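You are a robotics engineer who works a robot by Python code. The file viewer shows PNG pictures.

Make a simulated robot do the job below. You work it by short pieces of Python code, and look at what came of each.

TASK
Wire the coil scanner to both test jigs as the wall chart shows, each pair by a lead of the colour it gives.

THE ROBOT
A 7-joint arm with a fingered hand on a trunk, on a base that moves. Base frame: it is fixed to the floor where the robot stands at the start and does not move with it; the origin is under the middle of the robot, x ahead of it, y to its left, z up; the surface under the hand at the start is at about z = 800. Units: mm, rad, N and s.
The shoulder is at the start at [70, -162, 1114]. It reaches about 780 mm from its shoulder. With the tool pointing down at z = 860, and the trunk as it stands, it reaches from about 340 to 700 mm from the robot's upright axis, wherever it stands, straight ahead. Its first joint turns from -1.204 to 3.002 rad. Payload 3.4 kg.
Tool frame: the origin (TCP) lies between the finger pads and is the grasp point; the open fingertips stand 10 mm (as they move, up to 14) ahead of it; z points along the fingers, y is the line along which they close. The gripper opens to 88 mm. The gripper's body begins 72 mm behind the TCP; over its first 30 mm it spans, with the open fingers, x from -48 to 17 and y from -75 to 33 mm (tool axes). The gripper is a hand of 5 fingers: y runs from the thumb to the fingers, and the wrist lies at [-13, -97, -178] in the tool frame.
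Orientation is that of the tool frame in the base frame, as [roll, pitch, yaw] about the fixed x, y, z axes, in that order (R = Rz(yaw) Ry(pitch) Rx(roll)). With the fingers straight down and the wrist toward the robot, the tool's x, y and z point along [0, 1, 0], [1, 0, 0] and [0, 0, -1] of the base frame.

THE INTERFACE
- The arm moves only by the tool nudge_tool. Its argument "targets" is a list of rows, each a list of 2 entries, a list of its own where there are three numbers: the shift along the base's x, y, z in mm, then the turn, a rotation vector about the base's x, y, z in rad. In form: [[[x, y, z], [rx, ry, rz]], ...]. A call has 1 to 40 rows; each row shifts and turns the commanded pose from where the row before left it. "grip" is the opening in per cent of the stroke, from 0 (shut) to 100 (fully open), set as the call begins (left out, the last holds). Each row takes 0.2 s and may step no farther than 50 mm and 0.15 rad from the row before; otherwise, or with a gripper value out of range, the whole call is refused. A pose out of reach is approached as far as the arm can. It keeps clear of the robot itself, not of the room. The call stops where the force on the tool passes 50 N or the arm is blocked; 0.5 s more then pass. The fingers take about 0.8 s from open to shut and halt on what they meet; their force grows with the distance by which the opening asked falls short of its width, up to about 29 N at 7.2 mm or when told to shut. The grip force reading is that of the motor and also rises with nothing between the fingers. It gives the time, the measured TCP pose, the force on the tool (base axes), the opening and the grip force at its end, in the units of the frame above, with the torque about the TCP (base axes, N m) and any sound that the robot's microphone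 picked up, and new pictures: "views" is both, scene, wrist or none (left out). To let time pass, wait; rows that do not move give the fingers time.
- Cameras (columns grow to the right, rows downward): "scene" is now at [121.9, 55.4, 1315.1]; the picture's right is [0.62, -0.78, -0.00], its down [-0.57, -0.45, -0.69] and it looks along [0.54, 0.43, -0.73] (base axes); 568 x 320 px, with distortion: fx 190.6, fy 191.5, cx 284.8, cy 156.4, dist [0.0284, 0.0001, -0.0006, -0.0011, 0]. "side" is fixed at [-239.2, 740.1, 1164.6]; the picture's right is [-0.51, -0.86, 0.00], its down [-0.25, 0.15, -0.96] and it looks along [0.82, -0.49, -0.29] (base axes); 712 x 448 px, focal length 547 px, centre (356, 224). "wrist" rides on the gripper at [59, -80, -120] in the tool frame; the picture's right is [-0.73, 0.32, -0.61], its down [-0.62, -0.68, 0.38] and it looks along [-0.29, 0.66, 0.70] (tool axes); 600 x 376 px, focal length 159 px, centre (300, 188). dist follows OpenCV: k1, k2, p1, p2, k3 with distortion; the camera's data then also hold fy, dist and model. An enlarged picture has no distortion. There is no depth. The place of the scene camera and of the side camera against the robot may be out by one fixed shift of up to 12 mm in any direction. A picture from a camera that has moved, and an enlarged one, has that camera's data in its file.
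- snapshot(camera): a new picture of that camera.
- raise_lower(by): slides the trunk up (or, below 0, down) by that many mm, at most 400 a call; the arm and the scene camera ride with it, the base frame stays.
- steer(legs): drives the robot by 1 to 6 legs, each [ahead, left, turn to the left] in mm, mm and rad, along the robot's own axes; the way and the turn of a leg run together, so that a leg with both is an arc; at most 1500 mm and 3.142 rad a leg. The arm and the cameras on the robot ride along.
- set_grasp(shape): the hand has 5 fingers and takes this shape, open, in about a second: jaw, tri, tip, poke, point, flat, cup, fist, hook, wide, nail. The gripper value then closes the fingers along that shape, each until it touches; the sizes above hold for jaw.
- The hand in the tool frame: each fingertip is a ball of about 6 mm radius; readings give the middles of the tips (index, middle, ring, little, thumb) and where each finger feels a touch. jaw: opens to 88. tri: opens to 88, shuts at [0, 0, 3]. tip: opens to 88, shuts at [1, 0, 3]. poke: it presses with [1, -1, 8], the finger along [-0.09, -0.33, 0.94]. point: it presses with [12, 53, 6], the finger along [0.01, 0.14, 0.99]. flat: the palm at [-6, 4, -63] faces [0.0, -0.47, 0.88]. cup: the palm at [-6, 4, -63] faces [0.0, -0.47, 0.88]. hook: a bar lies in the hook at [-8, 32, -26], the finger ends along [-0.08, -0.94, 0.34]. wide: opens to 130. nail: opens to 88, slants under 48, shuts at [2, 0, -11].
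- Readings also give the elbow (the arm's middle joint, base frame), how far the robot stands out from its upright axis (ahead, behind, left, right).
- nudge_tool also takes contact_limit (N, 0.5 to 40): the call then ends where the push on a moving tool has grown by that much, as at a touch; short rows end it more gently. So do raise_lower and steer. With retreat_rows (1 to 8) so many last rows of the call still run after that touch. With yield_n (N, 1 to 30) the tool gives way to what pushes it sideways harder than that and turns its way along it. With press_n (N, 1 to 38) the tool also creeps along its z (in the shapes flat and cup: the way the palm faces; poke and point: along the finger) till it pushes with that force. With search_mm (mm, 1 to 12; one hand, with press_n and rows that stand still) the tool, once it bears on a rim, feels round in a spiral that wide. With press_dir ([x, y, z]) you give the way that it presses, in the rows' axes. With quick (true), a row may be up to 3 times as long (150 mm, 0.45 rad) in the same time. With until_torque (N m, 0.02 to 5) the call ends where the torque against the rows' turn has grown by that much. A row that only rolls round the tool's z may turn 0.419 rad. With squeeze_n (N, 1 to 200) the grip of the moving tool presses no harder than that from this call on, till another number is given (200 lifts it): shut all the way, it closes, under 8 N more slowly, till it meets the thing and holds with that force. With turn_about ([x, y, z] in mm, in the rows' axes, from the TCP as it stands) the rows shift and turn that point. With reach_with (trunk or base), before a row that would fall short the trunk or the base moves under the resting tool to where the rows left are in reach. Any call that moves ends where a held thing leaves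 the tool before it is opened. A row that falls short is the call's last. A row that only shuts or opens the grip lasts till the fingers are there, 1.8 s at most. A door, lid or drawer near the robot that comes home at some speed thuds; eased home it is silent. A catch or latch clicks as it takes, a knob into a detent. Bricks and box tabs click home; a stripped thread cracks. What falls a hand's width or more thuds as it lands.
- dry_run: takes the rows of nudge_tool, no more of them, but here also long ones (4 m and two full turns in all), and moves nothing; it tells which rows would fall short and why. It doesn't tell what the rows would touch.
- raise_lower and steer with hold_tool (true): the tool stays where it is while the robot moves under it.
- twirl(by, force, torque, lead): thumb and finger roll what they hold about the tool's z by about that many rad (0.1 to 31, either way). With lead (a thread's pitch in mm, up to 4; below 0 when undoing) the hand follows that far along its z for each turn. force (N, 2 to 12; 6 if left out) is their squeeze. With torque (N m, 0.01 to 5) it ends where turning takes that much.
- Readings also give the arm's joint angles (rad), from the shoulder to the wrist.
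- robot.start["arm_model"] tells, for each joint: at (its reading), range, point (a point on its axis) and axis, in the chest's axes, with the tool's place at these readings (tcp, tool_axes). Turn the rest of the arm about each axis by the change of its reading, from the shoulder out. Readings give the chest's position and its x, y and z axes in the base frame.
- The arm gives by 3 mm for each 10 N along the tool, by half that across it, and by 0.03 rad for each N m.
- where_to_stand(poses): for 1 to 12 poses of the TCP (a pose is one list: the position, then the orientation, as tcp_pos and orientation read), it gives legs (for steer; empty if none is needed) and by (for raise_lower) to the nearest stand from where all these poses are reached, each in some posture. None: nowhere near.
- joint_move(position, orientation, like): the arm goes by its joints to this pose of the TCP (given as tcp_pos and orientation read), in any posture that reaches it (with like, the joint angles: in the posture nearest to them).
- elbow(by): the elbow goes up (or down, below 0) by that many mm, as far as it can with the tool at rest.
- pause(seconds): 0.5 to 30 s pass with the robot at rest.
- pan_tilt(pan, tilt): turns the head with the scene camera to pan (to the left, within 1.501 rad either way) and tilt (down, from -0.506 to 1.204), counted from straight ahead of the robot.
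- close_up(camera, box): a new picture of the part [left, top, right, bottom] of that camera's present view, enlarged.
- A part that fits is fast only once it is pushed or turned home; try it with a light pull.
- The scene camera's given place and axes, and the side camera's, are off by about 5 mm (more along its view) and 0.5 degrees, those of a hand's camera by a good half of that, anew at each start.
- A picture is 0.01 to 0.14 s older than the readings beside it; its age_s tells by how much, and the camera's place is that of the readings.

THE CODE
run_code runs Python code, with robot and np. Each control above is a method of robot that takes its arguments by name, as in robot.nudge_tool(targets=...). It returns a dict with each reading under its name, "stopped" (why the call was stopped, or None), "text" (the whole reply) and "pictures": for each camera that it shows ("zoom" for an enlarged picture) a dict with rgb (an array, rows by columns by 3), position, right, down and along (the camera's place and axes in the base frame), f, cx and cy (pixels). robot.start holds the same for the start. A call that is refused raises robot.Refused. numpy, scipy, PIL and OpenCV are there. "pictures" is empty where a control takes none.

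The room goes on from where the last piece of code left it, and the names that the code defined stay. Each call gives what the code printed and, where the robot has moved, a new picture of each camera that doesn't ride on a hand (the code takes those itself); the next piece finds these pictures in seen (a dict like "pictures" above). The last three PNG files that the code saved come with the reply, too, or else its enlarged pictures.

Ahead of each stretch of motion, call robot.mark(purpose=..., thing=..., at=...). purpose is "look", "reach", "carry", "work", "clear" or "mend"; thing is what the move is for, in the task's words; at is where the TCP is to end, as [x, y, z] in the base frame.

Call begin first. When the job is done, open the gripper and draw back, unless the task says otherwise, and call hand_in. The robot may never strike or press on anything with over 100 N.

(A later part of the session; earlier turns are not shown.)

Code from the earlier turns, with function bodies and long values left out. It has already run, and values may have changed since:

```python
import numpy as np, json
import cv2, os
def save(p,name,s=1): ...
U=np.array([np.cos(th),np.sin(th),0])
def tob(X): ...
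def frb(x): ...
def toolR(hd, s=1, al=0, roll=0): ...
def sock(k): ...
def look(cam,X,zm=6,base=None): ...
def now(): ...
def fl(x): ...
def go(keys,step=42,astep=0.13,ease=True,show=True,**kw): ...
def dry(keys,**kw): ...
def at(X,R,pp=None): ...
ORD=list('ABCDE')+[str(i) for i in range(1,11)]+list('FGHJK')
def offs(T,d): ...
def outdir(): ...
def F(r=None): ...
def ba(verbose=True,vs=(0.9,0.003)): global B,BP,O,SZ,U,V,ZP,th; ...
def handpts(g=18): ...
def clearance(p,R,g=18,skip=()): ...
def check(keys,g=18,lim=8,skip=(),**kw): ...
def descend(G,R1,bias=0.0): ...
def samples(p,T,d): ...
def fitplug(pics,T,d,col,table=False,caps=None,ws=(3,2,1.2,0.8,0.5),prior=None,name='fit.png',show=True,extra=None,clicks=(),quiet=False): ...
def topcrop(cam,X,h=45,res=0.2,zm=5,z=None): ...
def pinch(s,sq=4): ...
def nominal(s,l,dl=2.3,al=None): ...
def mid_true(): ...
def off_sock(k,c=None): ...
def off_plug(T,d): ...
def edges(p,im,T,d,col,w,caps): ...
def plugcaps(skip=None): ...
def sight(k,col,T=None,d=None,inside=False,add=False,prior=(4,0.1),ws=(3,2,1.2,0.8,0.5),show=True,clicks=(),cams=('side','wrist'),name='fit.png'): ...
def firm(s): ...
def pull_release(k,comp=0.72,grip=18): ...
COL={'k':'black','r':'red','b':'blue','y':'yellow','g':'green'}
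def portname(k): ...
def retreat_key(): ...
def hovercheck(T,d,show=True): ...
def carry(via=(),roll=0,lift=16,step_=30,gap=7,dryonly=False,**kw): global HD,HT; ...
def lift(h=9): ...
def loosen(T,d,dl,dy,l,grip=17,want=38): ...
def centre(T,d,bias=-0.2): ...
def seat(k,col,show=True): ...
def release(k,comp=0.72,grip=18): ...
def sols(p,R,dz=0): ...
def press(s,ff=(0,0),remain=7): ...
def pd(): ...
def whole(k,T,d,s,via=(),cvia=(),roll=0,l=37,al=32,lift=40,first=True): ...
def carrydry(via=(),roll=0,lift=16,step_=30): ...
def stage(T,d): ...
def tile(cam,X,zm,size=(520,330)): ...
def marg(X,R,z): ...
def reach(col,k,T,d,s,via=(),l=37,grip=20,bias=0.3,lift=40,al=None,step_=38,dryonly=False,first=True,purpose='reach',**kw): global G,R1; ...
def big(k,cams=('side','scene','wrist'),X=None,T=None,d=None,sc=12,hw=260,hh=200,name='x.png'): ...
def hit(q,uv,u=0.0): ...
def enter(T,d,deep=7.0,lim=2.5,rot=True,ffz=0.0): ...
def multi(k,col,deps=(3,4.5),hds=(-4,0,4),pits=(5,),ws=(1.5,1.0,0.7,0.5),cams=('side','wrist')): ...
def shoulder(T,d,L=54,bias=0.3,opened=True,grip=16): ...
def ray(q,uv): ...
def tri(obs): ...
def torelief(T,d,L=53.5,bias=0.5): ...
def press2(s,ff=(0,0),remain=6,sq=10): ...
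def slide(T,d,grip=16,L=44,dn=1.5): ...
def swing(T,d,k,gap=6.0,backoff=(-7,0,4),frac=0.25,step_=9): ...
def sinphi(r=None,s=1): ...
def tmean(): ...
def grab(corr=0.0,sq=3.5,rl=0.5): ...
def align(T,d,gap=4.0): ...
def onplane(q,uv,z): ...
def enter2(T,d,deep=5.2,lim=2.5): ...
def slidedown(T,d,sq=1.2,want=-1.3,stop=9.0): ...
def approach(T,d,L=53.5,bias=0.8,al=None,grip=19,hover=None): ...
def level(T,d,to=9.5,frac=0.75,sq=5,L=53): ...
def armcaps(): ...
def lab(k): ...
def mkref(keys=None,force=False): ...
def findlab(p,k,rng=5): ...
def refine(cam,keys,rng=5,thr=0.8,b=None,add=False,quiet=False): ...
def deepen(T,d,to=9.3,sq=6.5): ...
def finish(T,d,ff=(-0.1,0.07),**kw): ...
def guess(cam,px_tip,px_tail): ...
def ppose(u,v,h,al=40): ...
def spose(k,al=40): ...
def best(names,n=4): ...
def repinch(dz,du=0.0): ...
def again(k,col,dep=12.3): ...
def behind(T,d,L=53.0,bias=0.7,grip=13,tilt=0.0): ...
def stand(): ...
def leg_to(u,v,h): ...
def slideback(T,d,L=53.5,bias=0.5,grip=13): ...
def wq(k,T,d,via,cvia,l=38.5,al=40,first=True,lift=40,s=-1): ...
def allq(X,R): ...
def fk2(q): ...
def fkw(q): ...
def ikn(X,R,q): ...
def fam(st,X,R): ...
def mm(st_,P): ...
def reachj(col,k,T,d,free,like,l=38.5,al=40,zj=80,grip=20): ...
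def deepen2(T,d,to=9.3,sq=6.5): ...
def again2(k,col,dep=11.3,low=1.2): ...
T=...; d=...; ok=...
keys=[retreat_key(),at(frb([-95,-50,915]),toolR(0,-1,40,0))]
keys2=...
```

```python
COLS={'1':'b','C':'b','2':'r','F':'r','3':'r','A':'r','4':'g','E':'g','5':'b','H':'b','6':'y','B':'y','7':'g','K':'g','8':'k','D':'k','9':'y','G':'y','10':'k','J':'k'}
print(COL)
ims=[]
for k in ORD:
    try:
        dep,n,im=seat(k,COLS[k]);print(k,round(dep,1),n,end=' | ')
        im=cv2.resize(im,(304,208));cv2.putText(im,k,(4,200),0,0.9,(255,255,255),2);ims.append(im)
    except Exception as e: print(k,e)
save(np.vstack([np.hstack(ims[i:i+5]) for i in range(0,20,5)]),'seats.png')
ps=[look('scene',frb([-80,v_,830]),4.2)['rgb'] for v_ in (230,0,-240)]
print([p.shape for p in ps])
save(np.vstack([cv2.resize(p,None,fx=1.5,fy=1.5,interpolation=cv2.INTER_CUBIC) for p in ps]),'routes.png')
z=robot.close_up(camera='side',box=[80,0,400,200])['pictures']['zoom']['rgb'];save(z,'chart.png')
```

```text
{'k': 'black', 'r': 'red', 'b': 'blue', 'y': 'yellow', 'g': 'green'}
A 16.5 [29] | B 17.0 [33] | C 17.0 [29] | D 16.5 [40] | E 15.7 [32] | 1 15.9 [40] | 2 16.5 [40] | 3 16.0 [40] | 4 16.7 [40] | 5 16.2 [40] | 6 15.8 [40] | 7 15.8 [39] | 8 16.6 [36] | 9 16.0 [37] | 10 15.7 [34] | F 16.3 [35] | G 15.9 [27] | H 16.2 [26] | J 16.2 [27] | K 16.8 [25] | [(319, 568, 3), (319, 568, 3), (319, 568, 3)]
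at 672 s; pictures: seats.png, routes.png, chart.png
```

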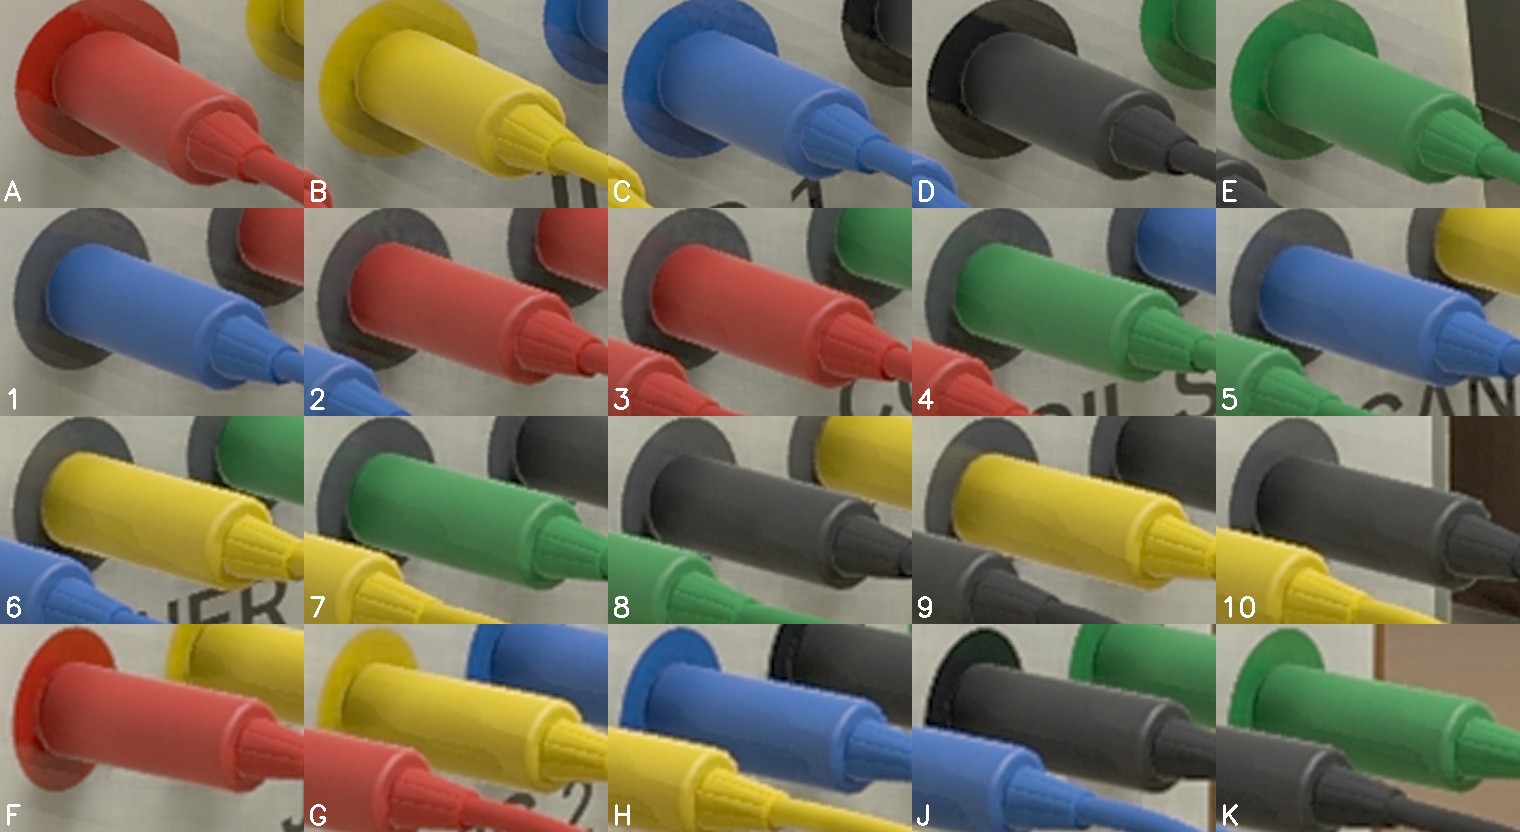

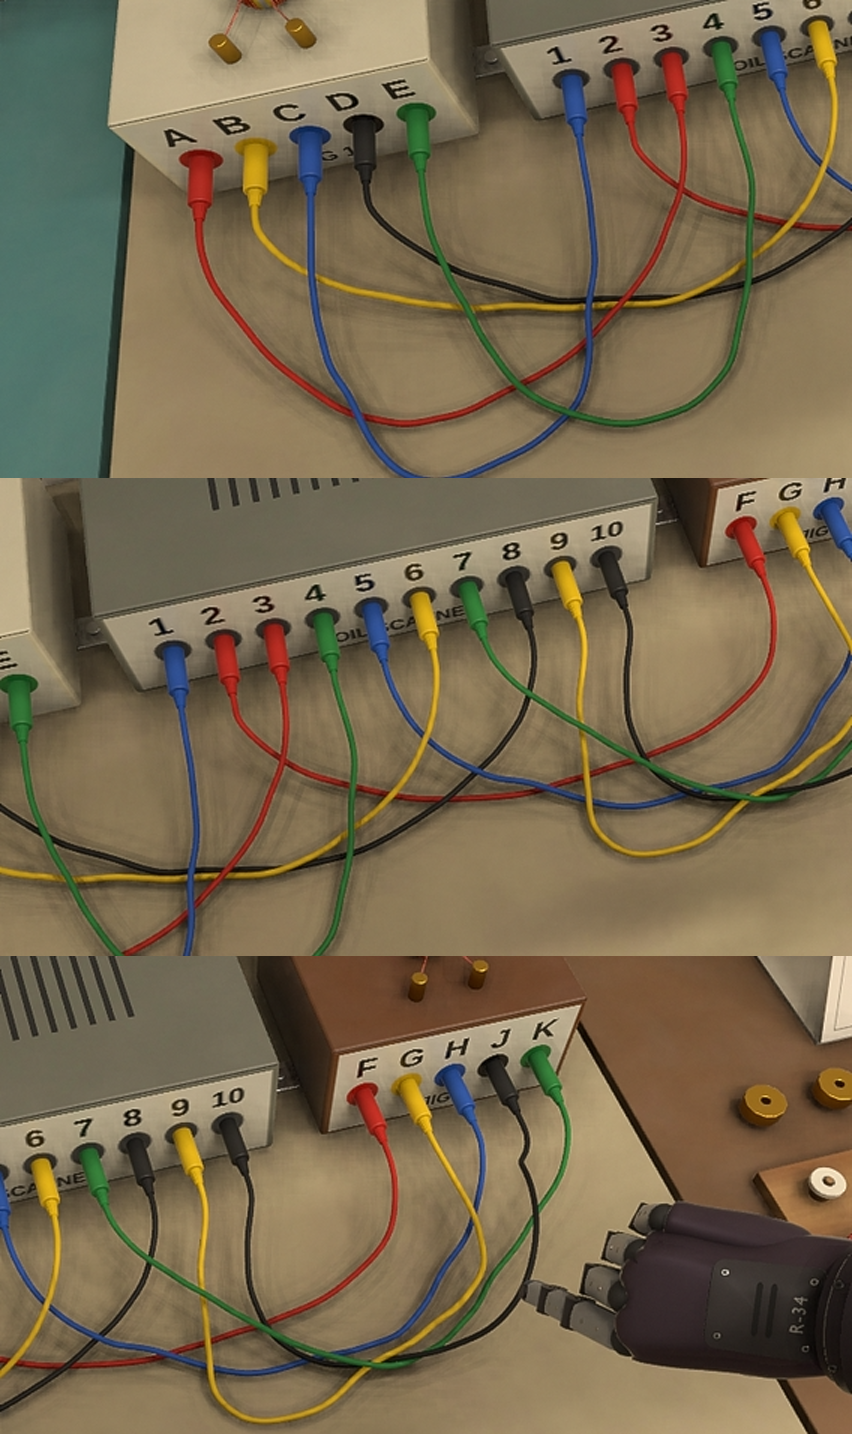

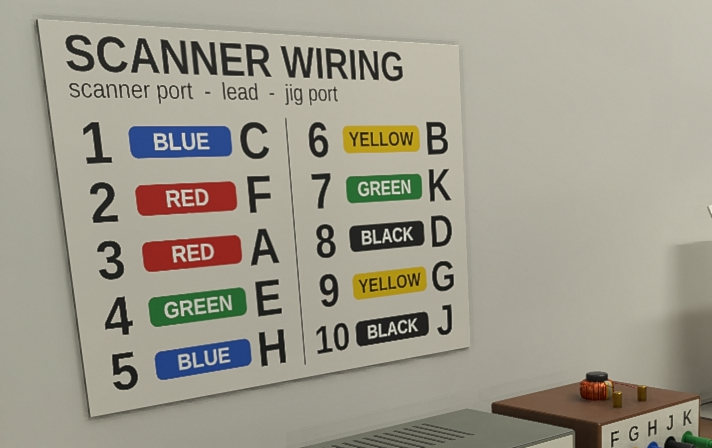

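```python
print(robot.start['pictures'].keys())
a=robot.start['pictures'].get('side')
b=robot.snapshot(camera='side')['pictures']['side']['rgb']
if a is not None:
    save(np.vstack([cv2.resize(x,None,fx=1.6,fy=1.6,interpolation=cv2.INTER_CUBIC) for x in (a['rgb'],b)]),'cmp.png')
print(now()['finger_gap'],F(),tob(now()['tcp_pos']))
```

```text
dict_keys(['scene', 'wrist', 'side'])
85.3 [ 0.06 -0.13  0.8 ] [-242.25 -258.69  960.1 ]
at 672 s; pictures: cmp.png
```

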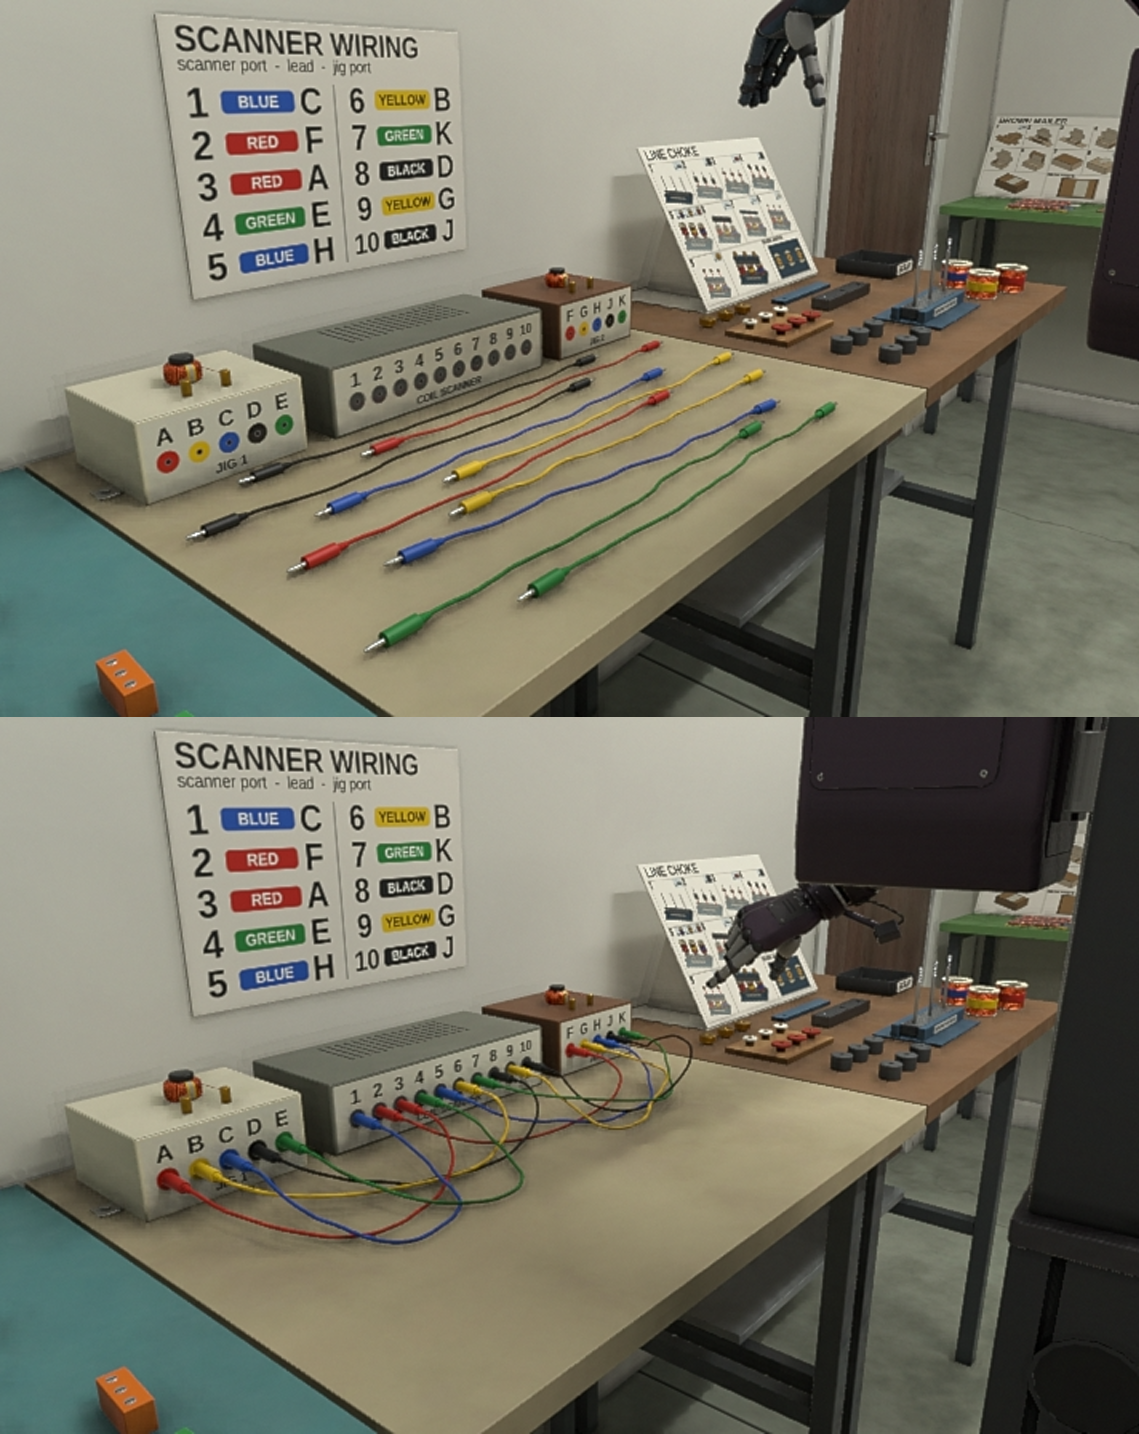

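Request:
hand_in()

```text
Handed in.
```

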